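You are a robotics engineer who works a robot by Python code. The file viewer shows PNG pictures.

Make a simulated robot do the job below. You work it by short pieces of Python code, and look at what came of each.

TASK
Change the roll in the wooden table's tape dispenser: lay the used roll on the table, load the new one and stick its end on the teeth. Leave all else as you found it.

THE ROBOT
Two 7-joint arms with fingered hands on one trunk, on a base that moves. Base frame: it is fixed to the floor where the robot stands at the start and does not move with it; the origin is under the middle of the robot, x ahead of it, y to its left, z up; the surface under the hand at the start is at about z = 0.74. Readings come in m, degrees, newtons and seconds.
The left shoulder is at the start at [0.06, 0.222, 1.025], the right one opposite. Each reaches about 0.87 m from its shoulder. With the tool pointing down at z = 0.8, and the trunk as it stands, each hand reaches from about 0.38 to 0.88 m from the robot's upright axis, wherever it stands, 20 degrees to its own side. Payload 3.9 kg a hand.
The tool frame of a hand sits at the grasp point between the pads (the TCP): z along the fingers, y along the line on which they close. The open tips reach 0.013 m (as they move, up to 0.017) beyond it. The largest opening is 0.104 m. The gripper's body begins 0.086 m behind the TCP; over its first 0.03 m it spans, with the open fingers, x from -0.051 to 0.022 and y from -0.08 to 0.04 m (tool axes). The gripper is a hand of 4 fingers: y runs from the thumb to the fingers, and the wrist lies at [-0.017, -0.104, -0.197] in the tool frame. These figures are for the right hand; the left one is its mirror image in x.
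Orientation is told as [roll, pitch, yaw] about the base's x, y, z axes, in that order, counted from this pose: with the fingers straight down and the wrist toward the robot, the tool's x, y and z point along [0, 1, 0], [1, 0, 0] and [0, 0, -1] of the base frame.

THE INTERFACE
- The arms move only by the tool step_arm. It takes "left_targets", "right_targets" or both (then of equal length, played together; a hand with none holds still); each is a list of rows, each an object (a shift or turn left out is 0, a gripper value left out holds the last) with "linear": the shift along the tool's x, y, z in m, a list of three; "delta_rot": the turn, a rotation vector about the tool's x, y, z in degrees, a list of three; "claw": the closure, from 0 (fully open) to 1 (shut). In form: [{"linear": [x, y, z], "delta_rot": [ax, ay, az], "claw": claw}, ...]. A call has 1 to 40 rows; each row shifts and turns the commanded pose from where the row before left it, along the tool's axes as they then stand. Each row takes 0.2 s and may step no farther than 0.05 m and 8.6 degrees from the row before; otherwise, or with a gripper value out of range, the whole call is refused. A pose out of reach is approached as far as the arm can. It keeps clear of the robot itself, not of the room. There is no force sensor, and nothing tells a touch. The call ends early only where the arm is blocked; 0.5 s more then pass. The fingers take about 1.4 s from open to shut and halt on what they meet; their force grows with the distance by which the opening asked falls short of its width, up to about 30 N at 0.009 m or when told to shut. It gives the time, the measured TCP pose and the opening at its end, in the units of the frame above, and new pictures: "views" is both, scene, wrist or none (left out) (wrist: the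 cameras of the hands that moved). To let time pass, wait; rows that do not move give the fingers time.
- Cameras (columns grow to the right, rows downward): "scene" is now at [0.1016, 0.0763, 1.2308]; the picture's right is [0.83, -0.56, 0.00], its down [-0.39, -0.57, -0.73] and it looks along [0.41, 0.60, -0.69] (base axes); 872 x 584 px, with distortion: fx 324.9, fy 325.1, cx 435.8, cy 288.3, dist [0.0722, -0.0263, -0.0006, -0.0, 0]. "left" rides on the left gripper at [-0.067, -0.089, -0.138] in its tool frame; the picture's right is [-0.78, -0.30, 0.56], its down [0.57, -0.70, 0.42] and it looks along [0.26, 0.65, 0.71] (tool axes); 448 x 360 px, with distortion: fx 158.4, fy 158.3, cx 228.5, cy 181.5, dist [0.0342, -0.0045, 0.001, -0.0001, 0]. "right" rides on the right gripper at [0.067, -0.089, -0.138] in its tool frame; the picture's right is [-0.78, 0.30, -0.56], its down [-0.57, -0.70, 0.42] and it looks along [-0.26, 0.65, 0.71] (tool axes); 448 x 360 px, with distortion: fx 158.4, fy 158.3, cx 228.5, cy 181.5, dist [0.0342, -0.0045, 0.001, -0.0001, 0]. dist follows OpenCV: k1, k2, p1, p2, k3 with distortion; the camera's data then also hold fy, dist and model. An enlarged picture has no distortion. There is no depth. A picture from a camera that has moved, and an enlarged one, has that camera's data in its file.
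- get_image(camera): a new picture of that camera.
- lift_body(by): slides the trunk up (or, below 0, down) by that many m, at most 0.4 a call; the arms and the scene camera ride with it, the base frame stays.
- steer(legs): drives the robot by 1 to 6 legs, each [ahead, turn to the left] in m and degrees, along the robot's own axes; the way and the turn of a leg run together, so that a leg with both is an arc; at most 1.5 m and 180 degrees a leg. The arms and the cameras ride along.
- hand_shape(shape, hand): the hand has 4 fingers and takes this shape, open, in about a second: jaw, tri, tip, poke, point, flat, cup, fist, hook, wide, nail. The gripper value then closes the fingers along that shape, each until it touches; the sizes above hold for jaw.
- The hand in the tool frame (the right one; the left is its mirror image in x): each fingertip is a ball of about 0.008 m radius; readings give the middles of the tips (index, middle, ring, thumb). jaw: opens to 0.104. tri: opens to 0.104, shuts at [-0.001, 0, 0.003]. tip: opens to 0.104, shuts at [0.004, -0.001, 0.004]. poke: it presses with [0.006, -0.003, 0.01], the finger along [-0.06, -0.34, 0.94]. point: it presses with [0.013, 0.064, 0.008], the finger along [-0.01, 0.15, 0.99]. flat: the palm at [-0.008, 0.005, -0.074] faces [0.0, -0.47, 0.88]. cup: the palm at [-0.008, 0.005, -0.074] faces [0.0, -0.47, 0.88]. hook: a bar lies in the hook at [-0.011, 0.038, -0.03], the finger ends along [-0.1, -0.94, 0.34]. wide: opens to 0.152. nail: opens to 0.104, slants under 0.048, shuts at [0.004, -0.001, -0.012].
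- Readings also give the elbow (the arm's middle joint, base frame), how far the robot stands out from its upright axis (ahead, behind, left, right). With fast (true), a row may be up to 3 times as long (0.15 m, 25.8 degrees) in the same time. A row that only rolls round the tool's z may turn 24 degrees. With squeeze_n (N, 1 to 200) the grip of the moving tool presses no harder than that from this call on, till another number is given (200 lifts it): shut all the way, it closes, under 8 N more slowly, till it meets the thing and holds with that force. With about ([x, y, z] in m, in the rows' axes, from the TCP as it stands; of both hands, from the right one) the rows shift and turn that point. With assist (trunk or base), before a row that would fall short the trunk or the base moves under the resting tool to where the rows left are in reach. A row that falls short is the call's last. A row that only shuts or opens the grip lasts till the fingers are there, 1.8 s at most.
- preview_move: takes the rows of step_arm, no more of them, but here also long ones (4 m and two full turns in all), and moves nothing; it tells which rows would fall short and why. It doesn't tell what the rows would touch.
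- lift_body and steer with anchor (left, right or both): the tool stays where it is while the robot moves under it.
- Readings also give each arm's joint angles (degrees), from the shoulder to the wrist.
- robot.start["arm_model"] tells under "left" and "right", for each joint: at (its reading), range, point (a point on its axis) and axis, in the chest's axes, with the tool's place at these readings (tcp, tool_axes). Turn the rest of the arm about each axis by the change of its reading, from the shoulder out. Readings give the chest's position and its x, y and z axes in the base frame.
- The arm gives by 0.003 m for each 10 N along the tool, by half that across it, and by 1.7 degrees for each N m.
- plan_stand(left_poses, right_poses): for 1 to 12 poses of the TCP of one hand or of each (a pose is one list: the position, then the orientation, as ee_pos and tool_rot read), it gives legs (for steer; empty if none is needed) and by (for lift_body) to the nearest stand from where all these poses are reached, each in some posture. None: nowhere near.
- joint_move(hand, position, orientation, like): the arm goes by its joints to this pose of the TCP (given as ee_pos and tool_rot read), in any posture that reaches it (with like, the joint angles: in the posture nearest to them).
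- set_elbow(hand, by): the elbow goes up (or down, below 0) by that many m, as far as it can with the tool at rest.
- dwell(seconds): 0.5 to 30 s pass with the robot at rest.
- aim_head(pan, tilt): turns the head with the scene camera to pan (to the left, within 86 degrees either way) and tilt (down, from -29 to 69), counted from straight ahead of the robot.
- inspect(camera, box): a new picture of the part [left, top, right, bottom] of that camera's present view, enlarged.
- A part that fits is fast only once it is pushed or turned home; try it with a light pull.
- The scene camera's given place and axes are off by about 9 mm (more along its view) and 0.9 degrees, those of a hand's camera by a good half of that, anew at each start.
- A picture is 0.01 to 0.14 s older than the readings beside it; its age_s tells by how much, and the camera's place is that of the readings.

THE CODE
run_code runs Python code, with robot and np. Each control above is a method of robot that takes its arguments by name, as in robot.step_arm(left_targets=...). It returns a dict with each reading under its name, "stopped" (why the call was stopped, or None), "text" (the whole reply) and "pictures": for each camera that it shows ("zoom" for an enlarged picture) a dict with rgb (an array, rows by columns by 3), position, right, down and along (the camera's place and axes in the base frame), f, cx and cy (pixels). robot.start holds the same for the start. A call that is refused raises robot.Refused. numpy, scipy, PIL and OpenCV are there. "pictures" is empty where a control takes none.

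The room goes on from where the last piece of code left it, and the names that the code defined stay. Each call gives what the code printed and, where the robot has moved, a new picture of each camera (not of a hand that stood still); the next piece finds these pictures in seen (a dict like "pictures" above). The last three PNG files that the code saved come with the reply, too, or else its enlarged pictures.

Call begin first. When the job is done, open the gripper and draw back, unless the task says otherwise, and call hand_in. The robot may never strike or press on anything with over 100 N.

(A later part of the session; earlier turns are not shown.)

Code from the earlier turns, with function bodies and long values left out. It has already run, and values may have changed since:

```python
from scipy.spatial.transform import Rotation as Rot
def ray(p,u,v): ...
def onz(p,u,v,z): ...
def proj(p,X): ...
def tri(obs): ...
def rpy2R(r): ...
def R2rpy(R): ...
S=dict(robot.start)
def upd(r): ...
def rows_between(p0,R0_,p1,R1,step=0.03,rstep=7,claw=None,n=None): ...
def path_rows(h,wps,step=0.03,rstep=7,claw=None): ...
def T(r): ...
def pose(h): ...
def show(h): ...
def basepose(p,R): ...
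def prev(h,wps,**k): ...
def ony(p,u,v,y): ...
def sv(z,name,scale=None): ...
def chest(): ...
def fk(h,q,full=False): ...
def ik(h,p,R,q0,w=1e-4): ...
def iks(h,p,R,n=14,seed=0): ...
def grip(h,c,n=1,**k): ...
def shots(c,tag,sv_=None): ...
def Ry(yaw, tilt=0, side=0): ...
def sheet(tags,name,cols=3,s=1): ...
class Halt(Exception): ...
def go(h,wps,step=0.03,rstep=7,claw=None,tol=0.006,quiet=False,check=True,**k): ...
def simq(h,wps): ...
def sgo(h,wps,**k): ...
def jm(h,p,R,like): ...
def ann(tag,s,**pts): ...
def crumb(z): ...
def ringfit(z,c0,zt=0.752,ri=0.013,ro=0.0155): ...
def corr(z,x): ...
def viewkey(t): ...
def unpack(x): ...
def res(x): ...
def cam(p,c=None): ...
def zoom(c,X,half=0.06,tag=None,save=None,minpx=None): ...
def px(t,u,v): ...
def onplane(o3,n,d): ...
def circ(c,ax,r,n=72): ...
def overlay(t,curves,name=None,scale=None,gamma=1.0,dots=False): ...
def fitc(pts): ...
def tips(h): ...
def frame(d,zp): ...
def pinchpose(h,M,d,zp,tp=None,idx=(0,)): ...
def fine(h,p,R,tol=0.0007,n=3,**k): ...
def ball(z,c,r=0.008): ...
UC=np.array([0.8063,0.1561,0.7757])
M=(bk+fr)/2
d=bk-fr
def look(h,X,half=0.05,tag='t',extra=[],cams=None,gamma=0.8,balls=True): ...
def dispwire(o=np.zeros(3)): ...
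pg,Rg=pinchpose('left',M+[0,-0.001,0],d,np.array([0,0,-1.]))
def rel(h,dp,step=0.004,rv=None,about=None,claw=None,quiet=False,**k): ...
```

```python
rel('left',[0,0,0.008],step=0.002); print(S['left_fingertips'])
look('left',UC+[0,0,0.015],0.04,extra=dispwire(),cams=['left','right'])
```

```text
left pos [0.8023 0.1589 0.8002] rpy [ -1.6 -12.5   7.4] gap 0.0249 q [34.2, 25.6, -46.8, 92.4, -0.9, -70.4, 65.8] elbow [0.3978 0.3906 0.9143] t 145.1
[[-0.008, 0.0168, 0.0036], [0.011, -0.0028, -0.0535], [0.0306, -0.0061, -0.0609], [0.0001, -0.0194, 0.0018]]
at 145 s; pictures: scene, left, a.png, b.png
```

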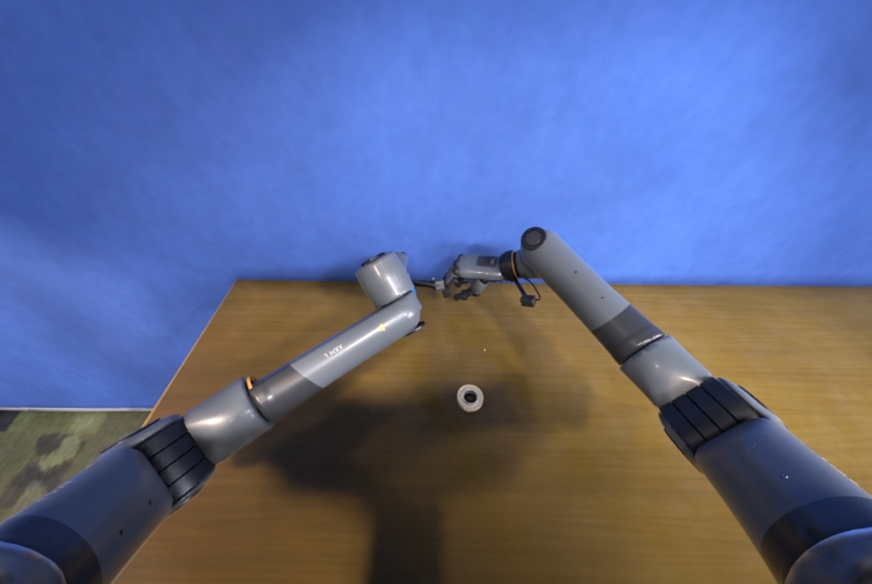

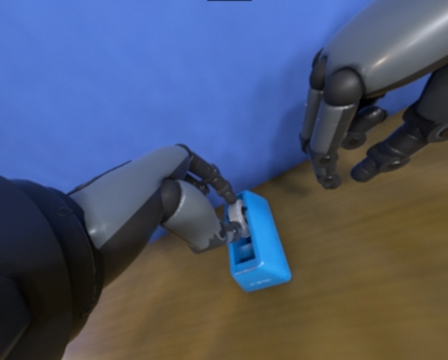

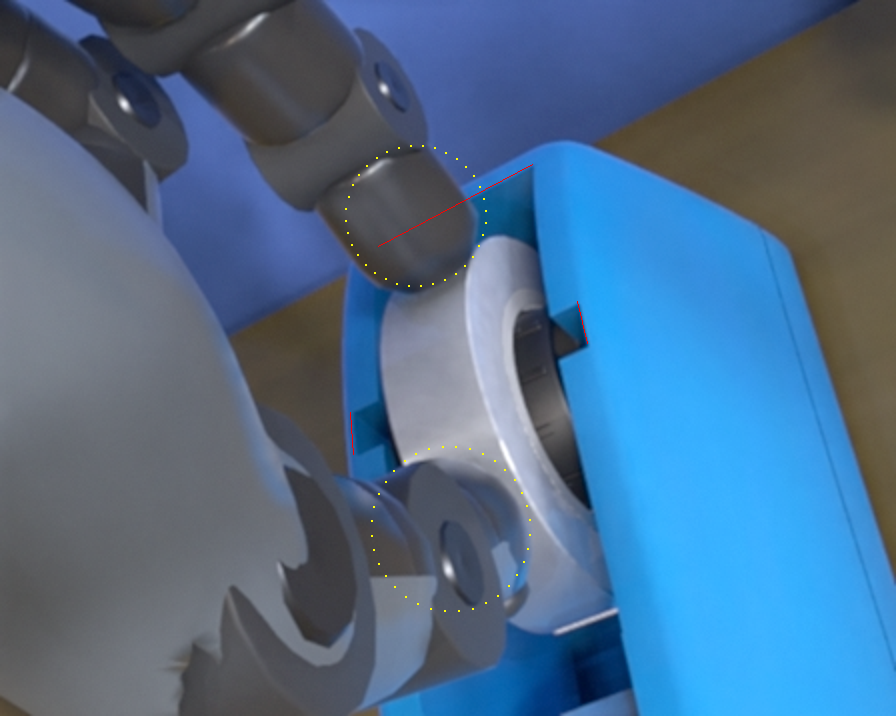

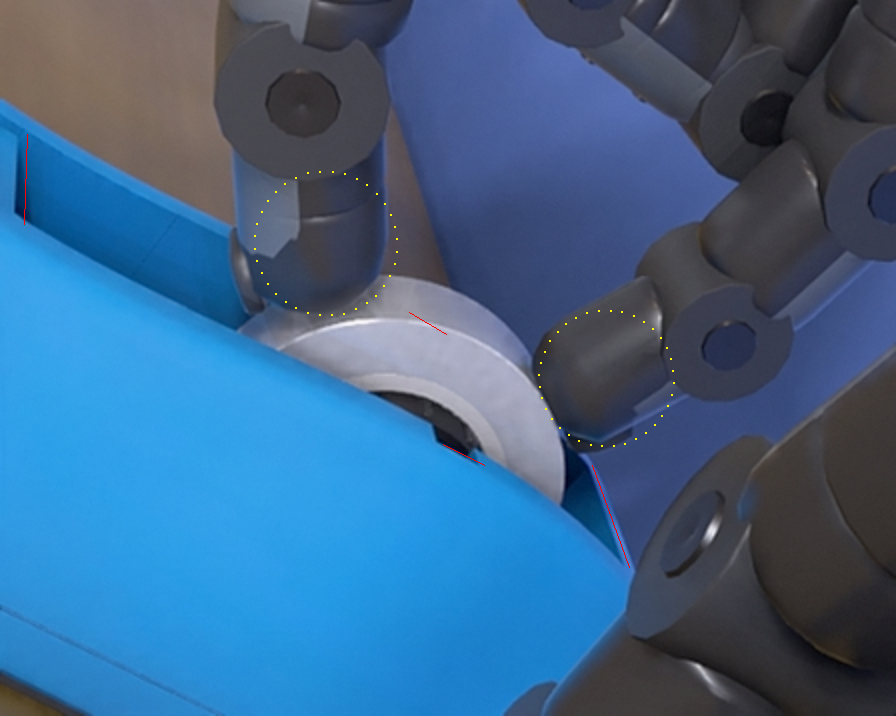

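```python
grip('left',0.55); rel('left',[0,0,0.05],step=0.02)
sgo('left',[([0.78,0.27,0.85],Ry(-30,10)),([0.80,0.27,0.79],Ry(-70,25))]); grip('left',0.9)
grip('right',0.85); print(S['right_finger_gap'],S['right_fingertips'])
tpR=np.array(S['right_fingertips'])
grip('right',0.78); print(S['right_finger_gap'],S['right_fingertips'])
pg,Rg=pinchpose('right',[0.8063,0.1561,0.7965],[0,1,0],np.array([0,0,-1.]),tp=[[0.0072,0.0125,0.004],[0,0,0],[0,0,0],[0,-0.0135,0.003]]); print(pg,R2rpy(Rg))
sgo('right',[([0.79,0.07,0.84],Ry(75,10)),(pg+[0,0,0.035],Rg),(pg+[0,0,0.018],Rg)]); fine('right',pg+[0,0,0.018],Rg); print(tips('right')[[0,3]])
look('right',UC+[0,0,0.025],0.04,extra=dispwire(),cams=['right','left','scene'])
```

```text
left pos [0.8021 0.158  0.8505] rpy [ -1.6 -12.6   7.3] gap 0.0443 q [36.8, 25.9, -43.7, 97.0, 2.5, -76.6, 62.4] elbow [0.4104 0.3913 0.9236] t 147.6
left pos [0.7997 0.2706 0.7881] rpy [ -0.1 -25.2 -69.9] gap 0.0443 q [37.7, 41.5, -24.7, 68.1, 107.1, -63.1, -70.0] elbow [0.4072 0.4643 0.9687] t 150.5
0.0158 [[0.0074, 0.0155, 0.0041], [-0.0105, -0.0036, -0.0463], [-0.0296, -0.0071, -0.054], [0.0, -0.0157, 0.0034]]
0.0233 [[0.0077, 0.0183, 0.0043], [-0.0105, -0.0036, -0.0463], [-0.0296, -0.0071, -0.054], [-0.0007, -0.0203, 0.0028]]
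[0.8099 0.1555 0.8   ] [ 0.5668 -2.0458 74.5112]
right pos [0.8092 0.1564 0.822 ] rpy [ 0.8 -2.  74.9] gap 0.0238 q [64.4, 15.8, -48.1, 57.8, 78.2, -61.8, -34.4] elbow [ 0.4959 -0.1419  1.0228] t 154.9
right pos [0.8103 0.1555 0.818 ] rpy [ 0.4 -2.  74.4] gap 0.0238 q [64.2, 15.7, -48.2, 57.9, 77.6, -61.1, -34.1] elbow [ 0.4951 -0.141   1.021 ] t 156.4
[[0.8082 0.1762 0.8149]
 [0.8052 0.136  0.8149]]
at 156 s; pictures: scene, right, left, a.png, b.png, c.png
```

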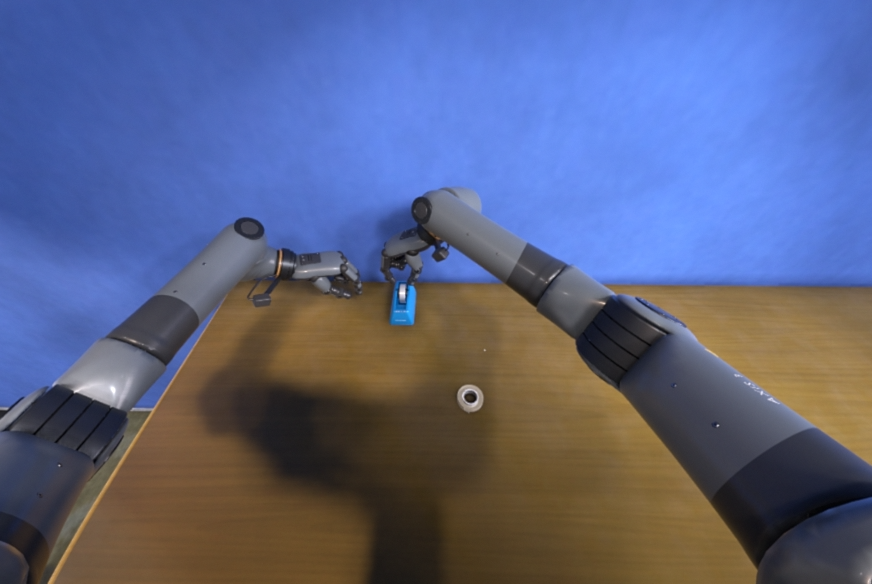

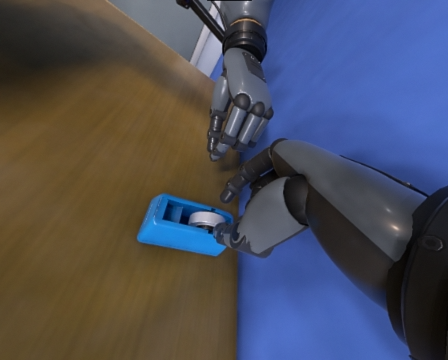

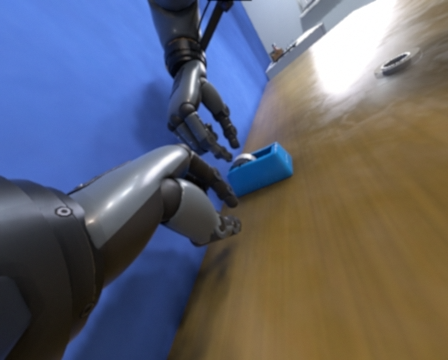

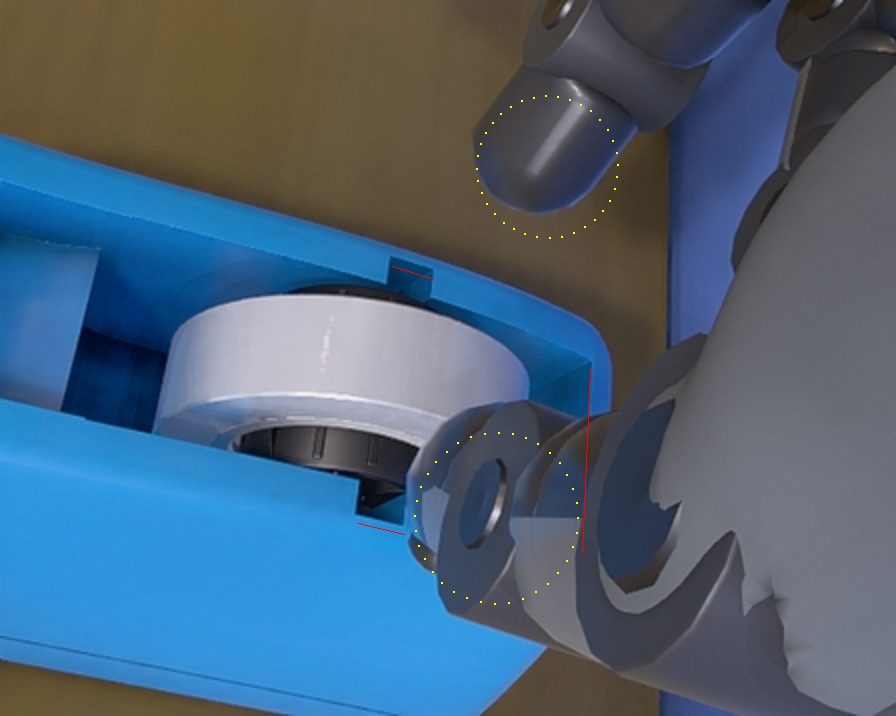

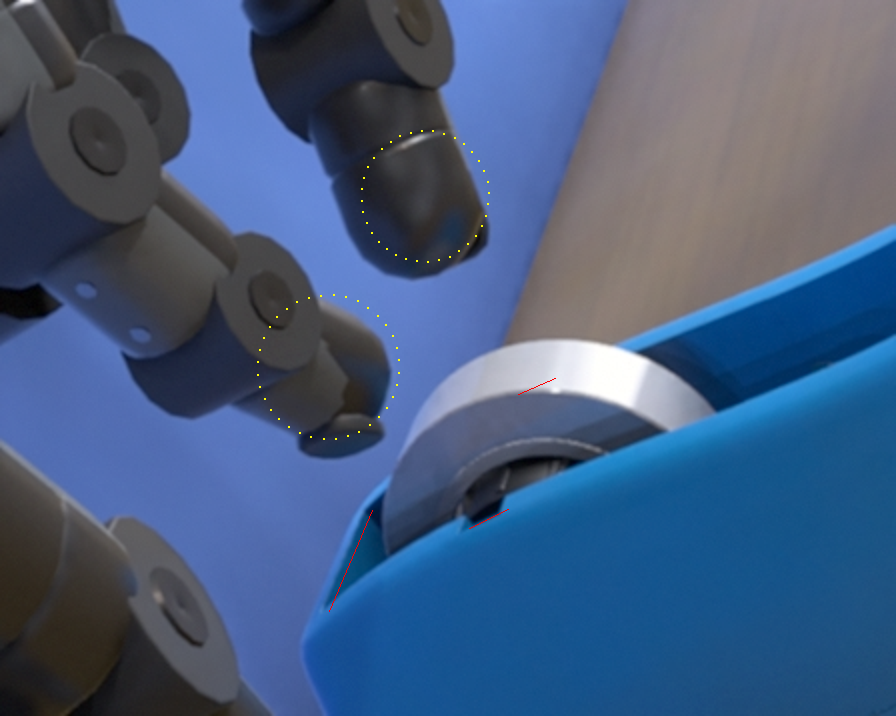

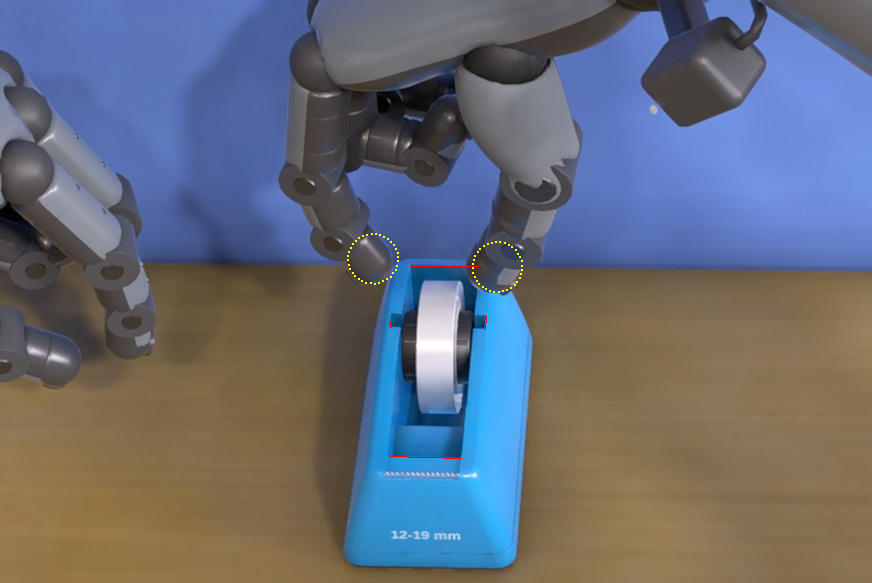

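```python
rel('right',[-0.0005,-0.0013,-0.0165]); print(tips('right')[[0,3]])
look('right',UC+[0,0,0.02],0.035,extra=dispwire(),cams=['right','left','scene'])
```

```text
right pos [0.8115 0.1546 0.8004] rpy [ 0.9 -2.  74.4] gap 0.0238 q [63.7, 14.4, -48.3, 54.9, 78.0, -60.2, -36.3] elbow [ 0.4977 -0.1368  1.0184] t 158.0
[[0.8093 0.1752 0.7974]
 [0.8063 0.135  0.7973]]
at 158 s; pictures: scene, right, a.png, b.png, c.png
```

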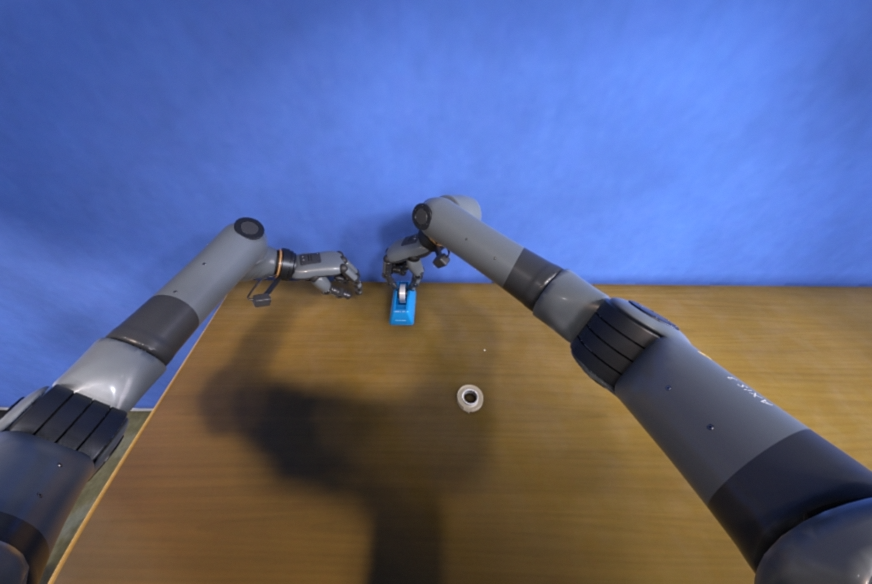

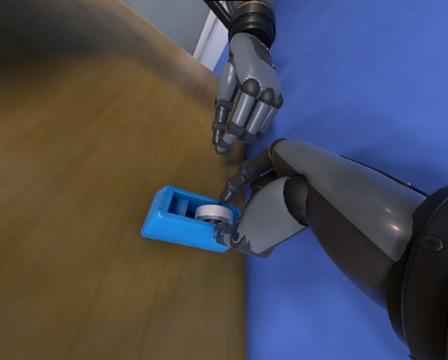

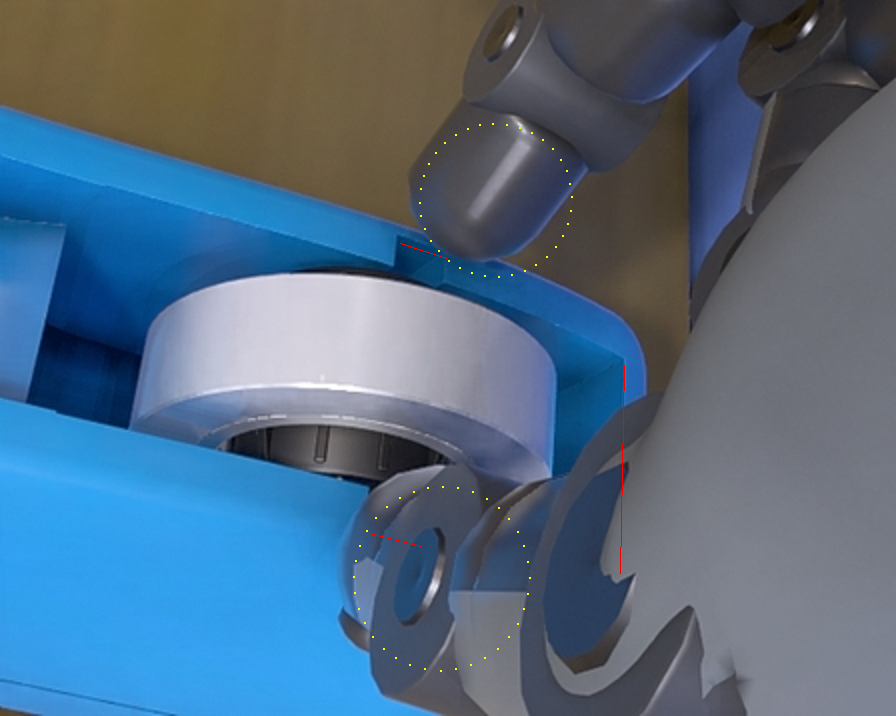

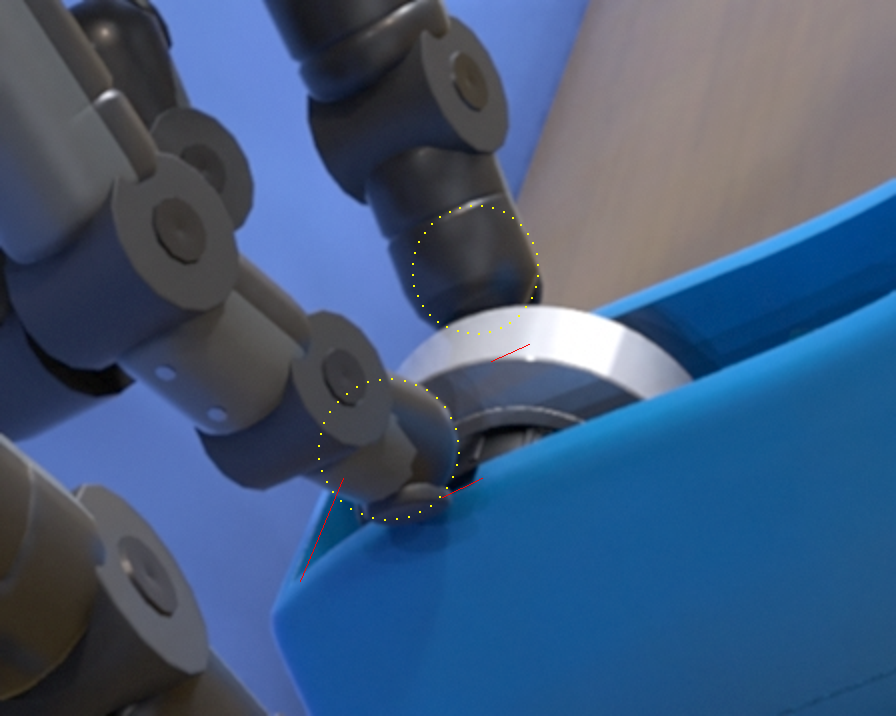

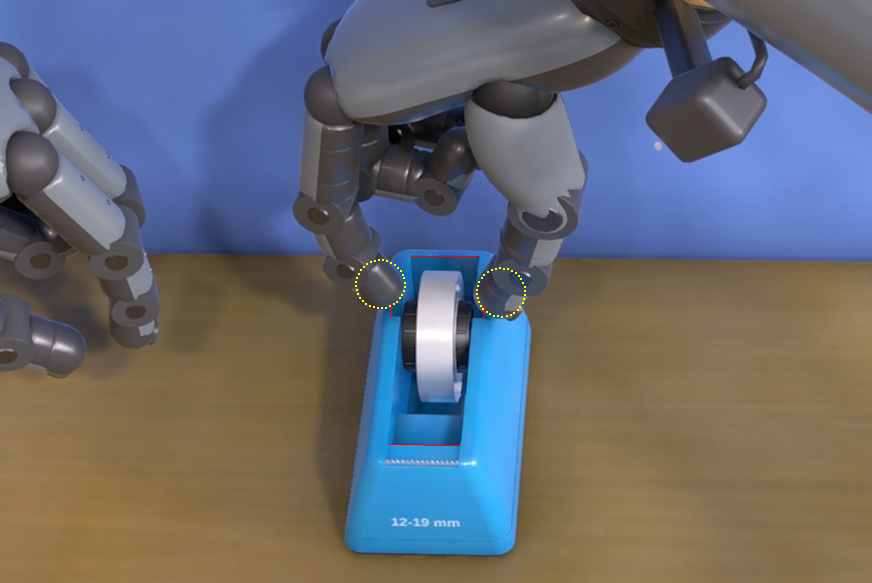

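```python
rel('right',[-0.0012,0,-0.001])
r=grip('right',1.0,squeeze_n=6); upd(robot.dwell(seconds=0.5)); show('right'); print(S['right_fingertips'],tips('right')[[0,3]])
look('right',UC+[0,0,0.02],0.035,extra=dispwire(),cams=['right','left','scene'])
```

```text
right pos [0.8102 0.1548 0.8005] rpy [ 0.9 -2.  74.4] gap 0.0238 q [63.5, 14.5, -48.3, 55.3, 77.9, -60.2, -36.0] elbow [ 0.4937 -0.1361  1.0169] t 158.3
right pos [0.8102 0.1548 0.8005] rpy [ 0.9 -2.  74.4] gap 0.0083 q [63.5, 14.5, -48.3, 55.3, 77.9, -60.2, -36.0] elbow [ 0.4937 -0.1361  1.0169] t 160.3
[[0.0076, 0.0103, 0.0043], [-0.0106, -0.0041, -0.0522], [-0.03, -0.0069, -0.0584], [-0.0002, -0.0145, 0.0029]] [[0.8056 0.1669 0.7967]
 [0.8065 0.1409 0.7971]]
at 160 s; pictures: scene, right, a.png, b.png, c.png
```

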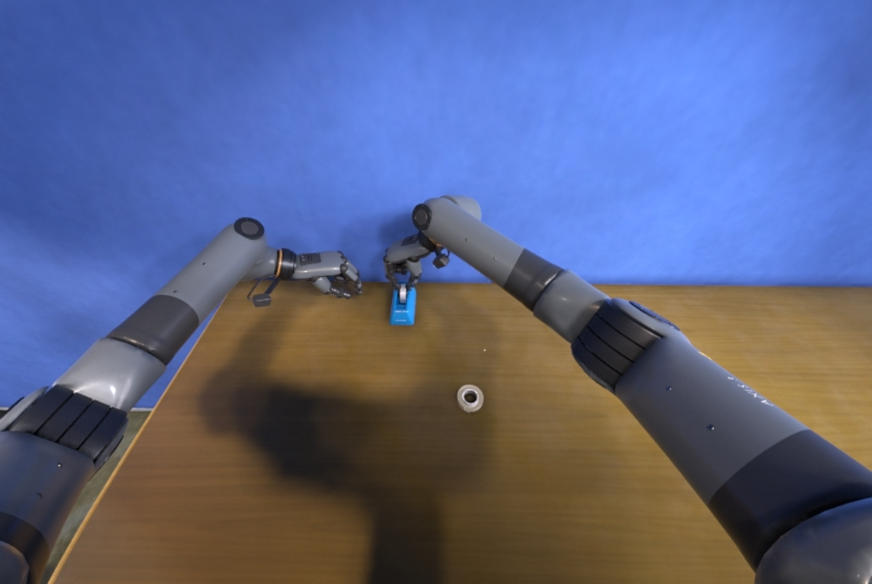

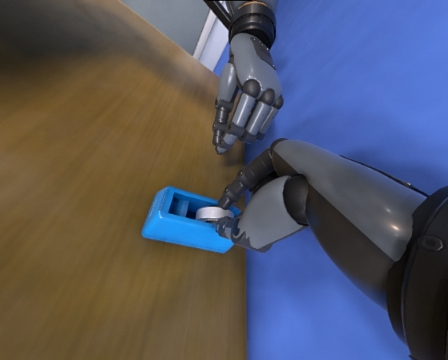

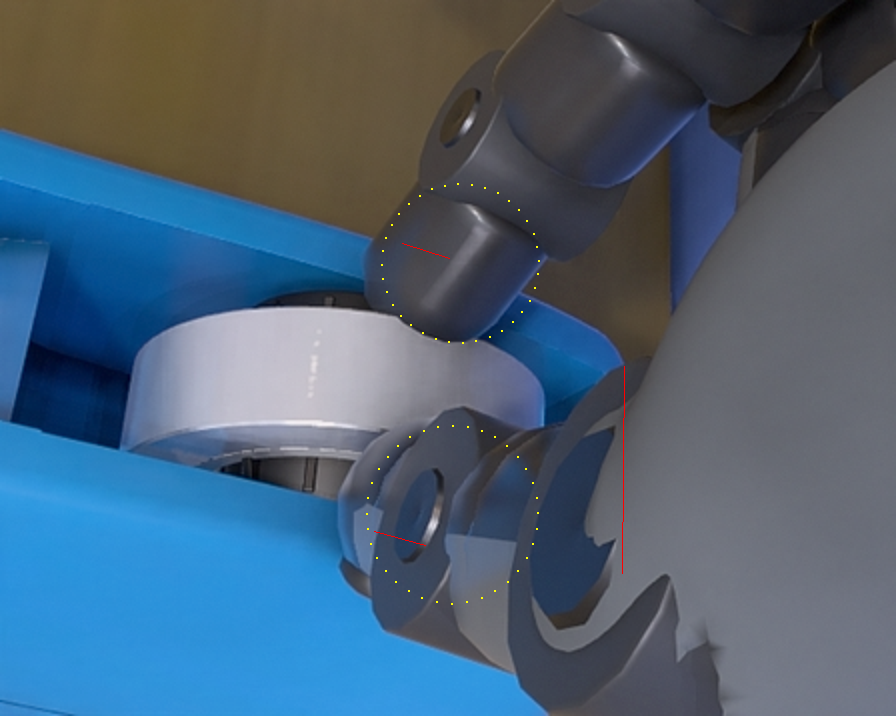

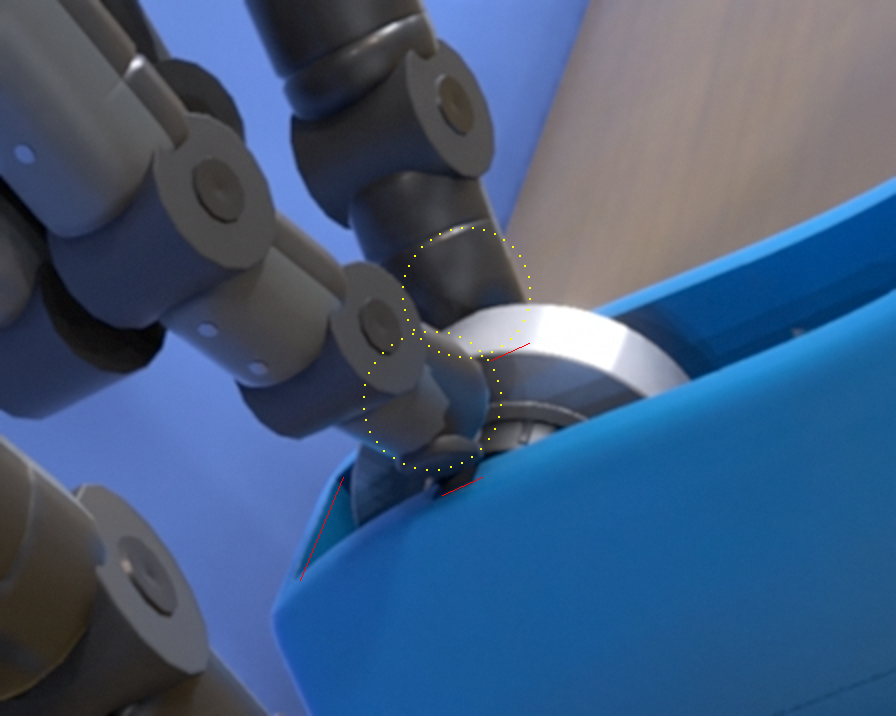

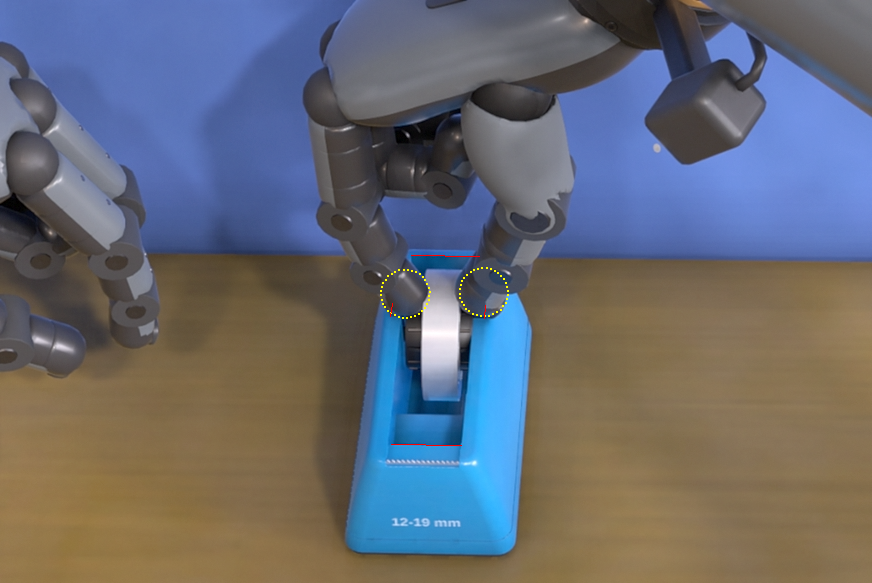

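```python
rel('right',[0,0.0005,0.007],step=0.0015); print(S['right_fingertips'])
look('right',UC+[0,0,0.02],0.035,extra=dispwire(),cams=['right','left','scene'],balls=False)
```

```text
right pos [0.8094 0.1544 0.8071] rpy [ 0.9 -2.  74.4] gap 0.0076 q [63.7, 14.9, -48.2, 56.2, 77.8, -60.7, -35.3] elbow [ 0.4948 -0.1396  1.021 ] t 161.8
[[0.0072, 0.0048, 0.0028], [-0.0115, -0.004, -0.052], [-0.03, -0.0069, -0.0584], [-0.0001, -0.0108, 0.0021]]
at 162 s; pictures: scene, right, a.png, b.png, c.png
```

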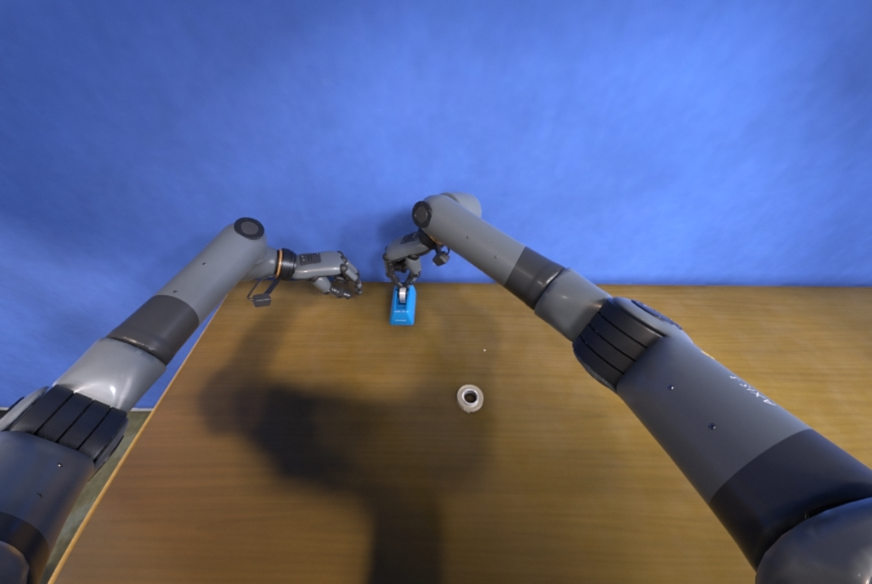

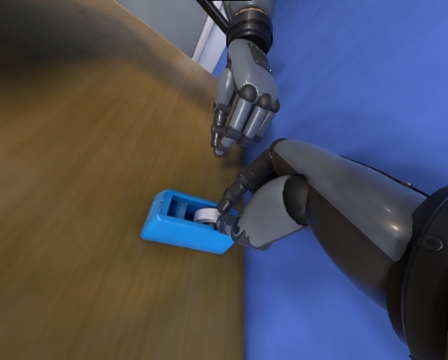

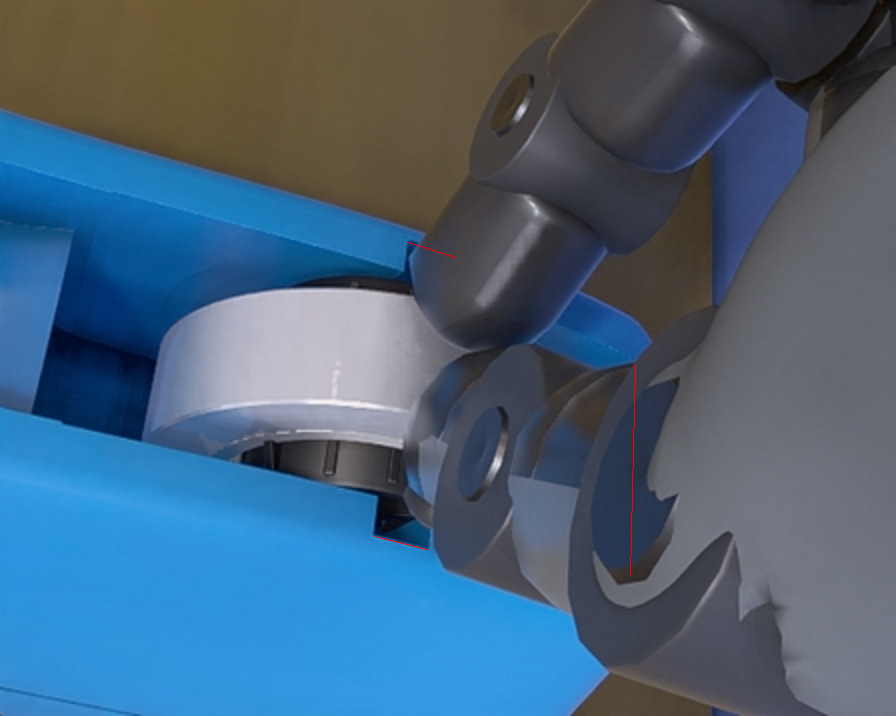

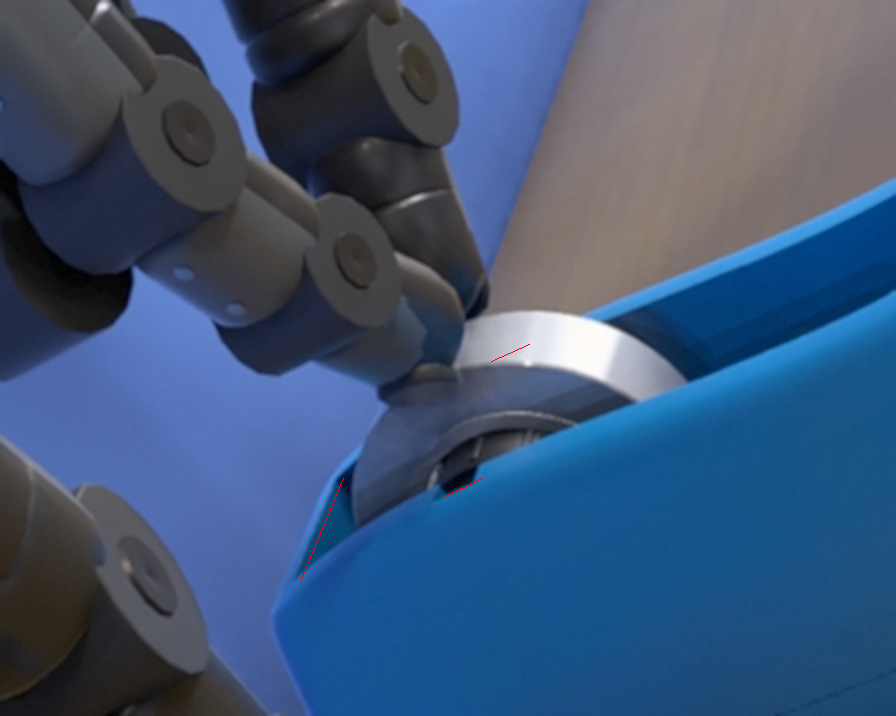

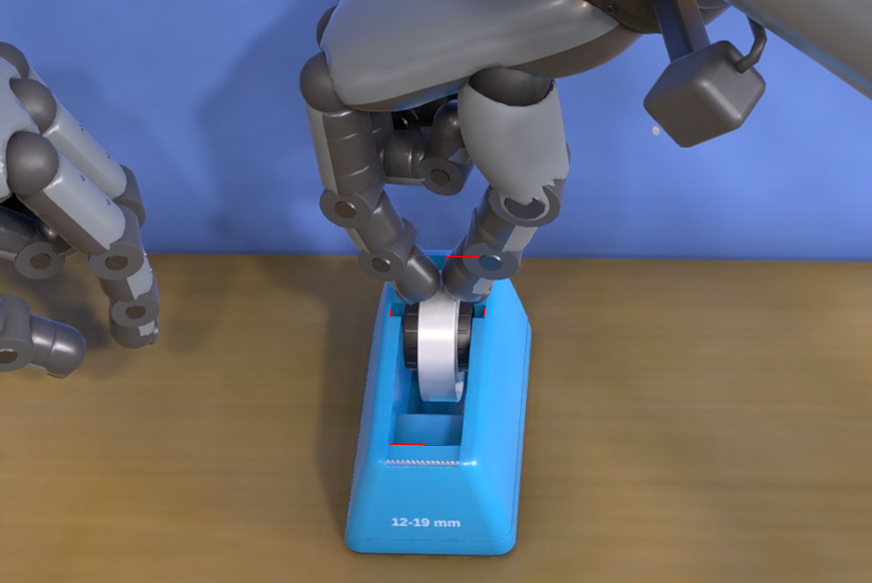

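```python
grip('right',0.84); print(S['right_finger_gap'],S['right_fingertips'])
rel('right',[0,0.0007,-0.0095],step=0.003); print(tips('right')[[0,3]])
look('right',UC+[0,0,0.02],0.03,tag='g0',extra=dispwire(),cams=['right','left','scene'],balls=True)
```

```text
0.0175 [[0.0077, 0.0148, 0.0042], [-0.011, -0.0042, -0.0459], [-0.0304, -0.0069, -0.0536], [-0.0003, -0.0168, 0.0038]]
right pos [0.8098 0.1549 0.7992] rpy [ 0.8 -2.1 74.3] gap 0.0177 q [63.6, 14.0, -48.2, 54.7, 77.8, -60.0, -36.5] elbow [ 0.4927 -0.1316  1.0181] t 163.9
[[0.8057 0.1703 0.7954]
 [0.8056 0.1389 0.7948]]
at 164 s; pictures: scene, right, a.png, b.png, c.png
```

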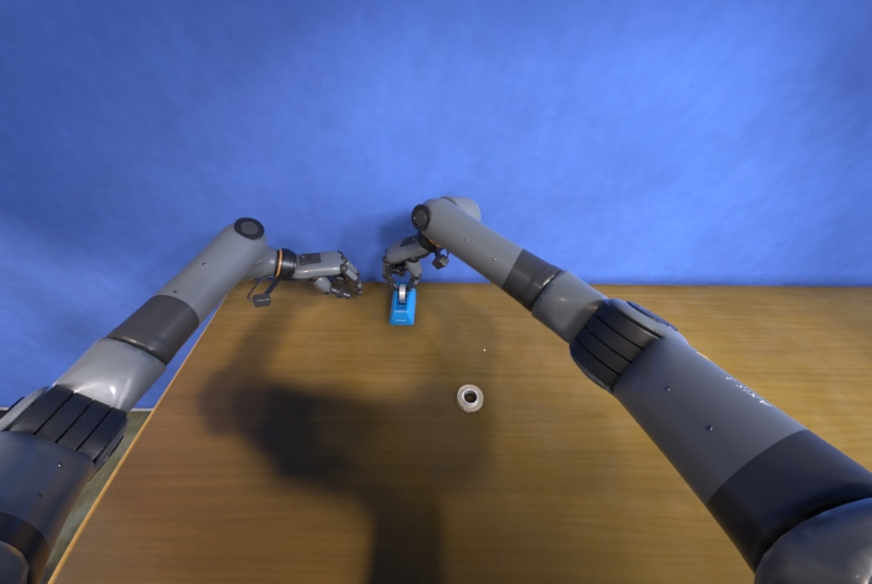

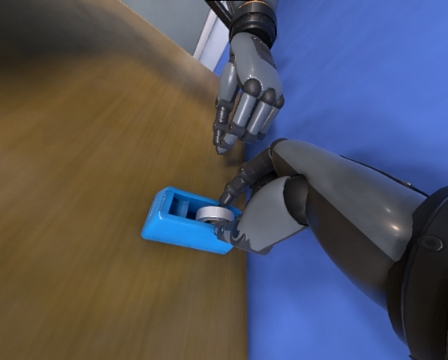

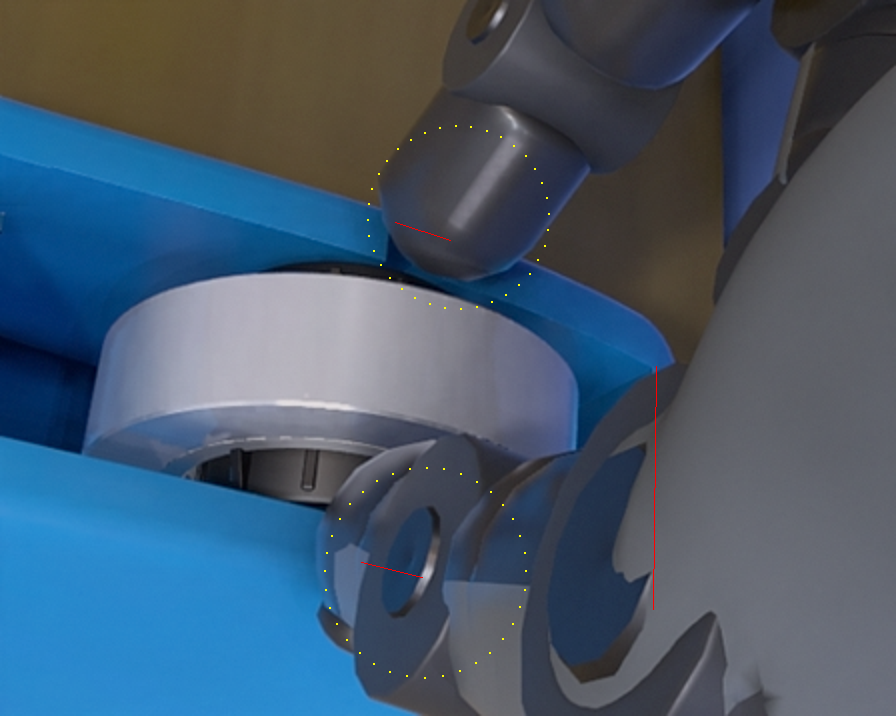

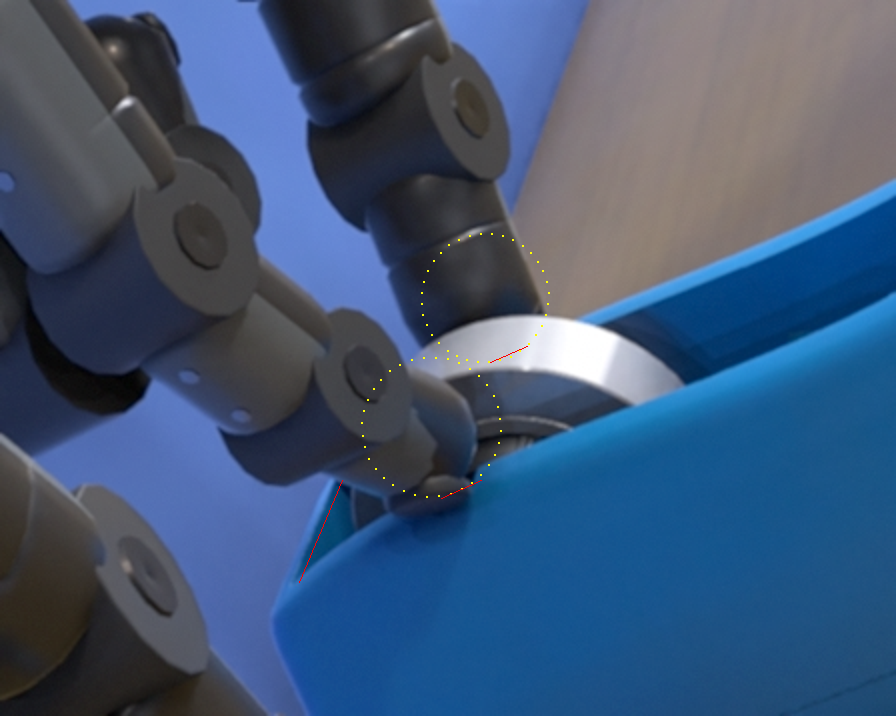

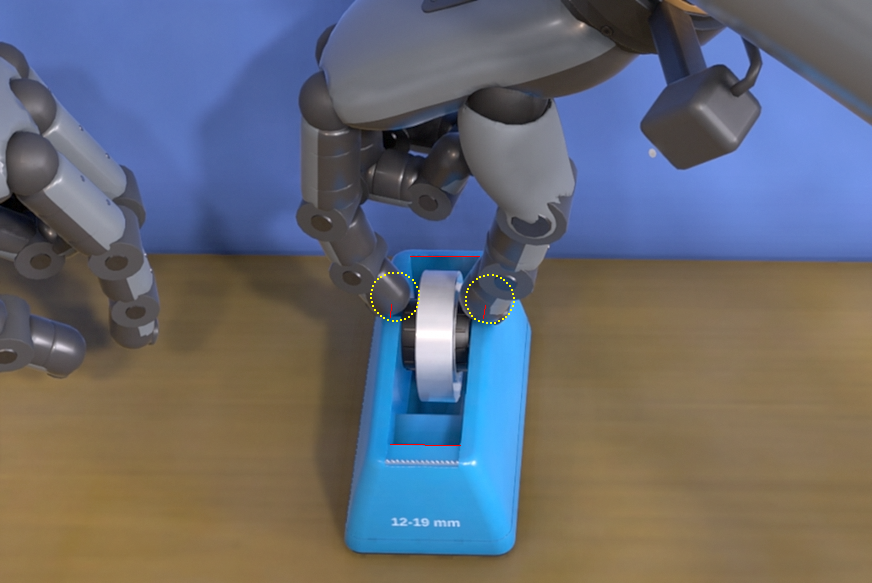

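```python
rel('right',[0,0,-0.0015]); 
tg=[]
def snap(t,c='left',X=UC+[0,0,0.02],half=0.025):
    zoom(c,X,half,t); tg.append(t)
snap('k0')
grip('right',1.0,squeeze_n=10); upd(robot.dwell(seconds=0.5)); show('right'); print(S['right_fingertips']); snap('k1')
for i in range(4):
    rel('right',[0,0,0.0015]); print(S['right_fingertips']); snap(f'k{i+2}')
sheet(tg,'a.png',3)
zoom('scene',UC+[0,0,0.02],0.03,None,'b.png');
```

```text
right pos [0.8099 0.1548 0.7997] rpy [ 0.8 -2.4 74.5] gap 0.0153 q [63.5, 14.1, -48.1, 54.7, 77.9, -59.9, -36.7] elbow [ 0.4927 -0.1357  1.0182] t 164.4
right pos [0.8093 0.1559 0.8001] rpy [ 0.8 -2.2 74.5] gap 0.0061 q [63.5, 14.0, -48.1, 54.6, 77.9, -60.0, -36.6] elbow [ 0.4942 -0.1333  1.0153] t 165.9
[[0.0071, 0.0068, 0.004], [-0.0116, -0.0034, -0.0509], [-0.0301, -0.0078, -0.059], [-0.0005, -0.0164, 0.003]]
right pos [0.8092 0.1558 0.8   ] rpy [ 0.8 -2.  74.5] gap 0.0071 q [63.5, 14.1, -48.2, 54.8, 77.8, -60.1, -36.4] elbow [ 0.4972 -0.1318  1.0208] t 166.6
[[0.0067, 0.0077, 0.004], [-0.0107, -0.0027, -0.0574], [-0.0293, -0.0063, -0.0636], [-0.0005, -0.0164, 0.003]]
right pos [0.8101 0.1557 0.8002] rpy [ 0.8 -2.  74.5] gap 0.007 q [63.4, 14.2, -48.1, 55.0, 77.8, -60.2, -36.4] elbow [ 0.4972 -0.1318  1.0208] t 167.5
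[[0.0067, 0.0077, 0.004], [-0.0111, -0.0026, -0.0568], [-0.0298, -0.0052, -0.0638], [-0.0008, -0.016, 0.0035]]
right pos [0.8096 0.1546 0.8012] rpy [ 0.9 -2.  74.5] gap 0.007 q [63.4, 14.4, -48.1, 55.2, 77.7, -60.3, -36.3] elbow [ 0.4929 -0.1328  1.0186] t 168.1
[[0.0067, 0.0077, 0.004], [-0.0111, -0.0026, -0.0568], [-0.0298, -0.0052, -0.0638], [-0.0008, -0.016, 0.0035]]
right pos [0.8111 0.155  0.8014] rpy [ 0.9 -2.  74.4] gap 0.0071 q [63.4, 14.5, -48.0, 55.5, 77.7, -60.4, -36.0] elbow [ 0.495  -0.135   1.0176] t 168.8
[[0.0067, 0.0077, 0.004], [-0.0111, -0.0026, -0.0568], [-0.0298, -0.0052, -0.0638], [-0.0009, -0.0136, 0.0023]]
at 169 s; pictures: scene, right, a.png, b.png
```

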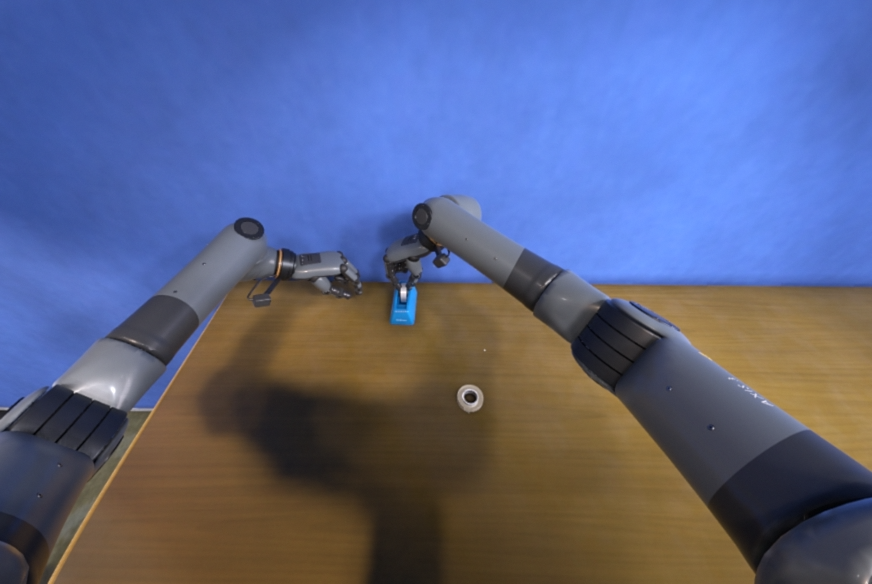

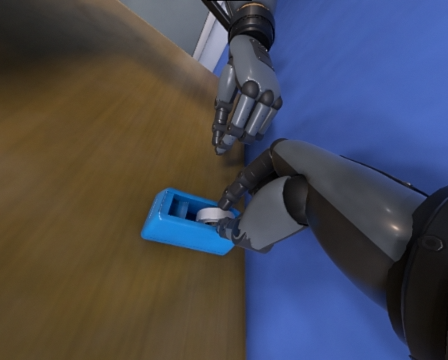

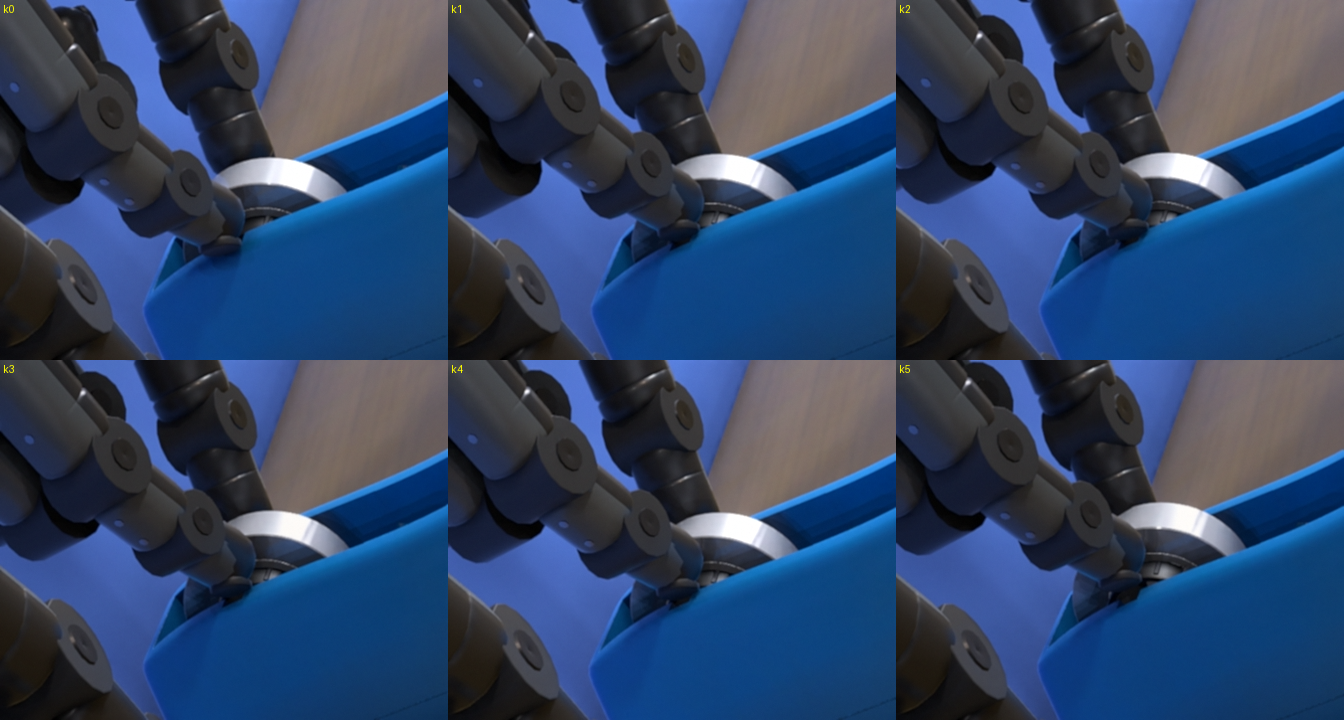

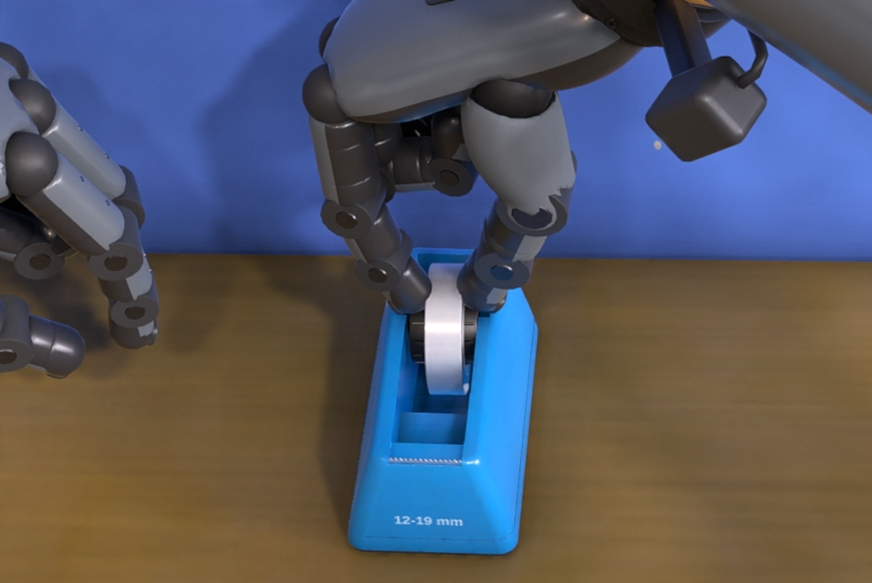

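```python
tg=[]
for i,dz in enumerate([0.002,0.003,0.004]):
    rel('right',[0,0,dz],step=0.002); print(S['right_fingertips']); snap(f'k{i}',X=UC+[0,0,0.022],half=0.03)
sheet(tg,'a.png',3)
zoom('scene',UC+[0,0,0.02],0.03,None,'b.png'); zoom('right',UC+[0,0,0.02],0.035,None,'c.png');
```

```text
right pos [0.8097 0.1542 0.8032] rpy [ 1.  -2.2 74.4] gap 0.0071 q [63.5, 14.5, -47.9, 55.6, 77.7, -60.5, -35.9] elbow [ 0.4963 -0.1359  1.019 ] t 169.2
[[0.0067, 0.0077, 0.004], [-0.0111, -0.0026, -0.0568], [-0.0298, -0.0052, -0.0638], [-0.0009, -0.0136, 0.0023]]
right pos [0.8096 0.1547 0.8061] rpy [ 0.9 -2.1 74.4] gap 0.0071 q [63.6, 14.8, -47.9, 56.3, 77.5, -60.8, -35.4] elbow [ 0.4937 -0.1368  1.0187] t 170.1
[[0.0067, 0.0077, 0.004], [-0.0111, -0.0026, -0.0568], [-0.0298, -0.0052, -0.0638], [-0.0009, -0.0136, 0.0023]]
right pos [0.8105 0.155  0.811 ] rpy [ 0.9 -2.1 74.4] gap 0.0071 q [63.8, 14.9, -47.8, 56.5, 77.5, -61.1, -35.1] elbow [ 0.494  -0.1352  1.0243] t 170.8
[[0.0067, 0.0077, 0.004], [-0.0111, -0.0026, -0.0568], [-0.0298, -0.0052, -0.0638], [-0.0009, -0.0136, 0.0023]]
at 171 s; pictures: scene, right, a.png, b.png, c.png
```

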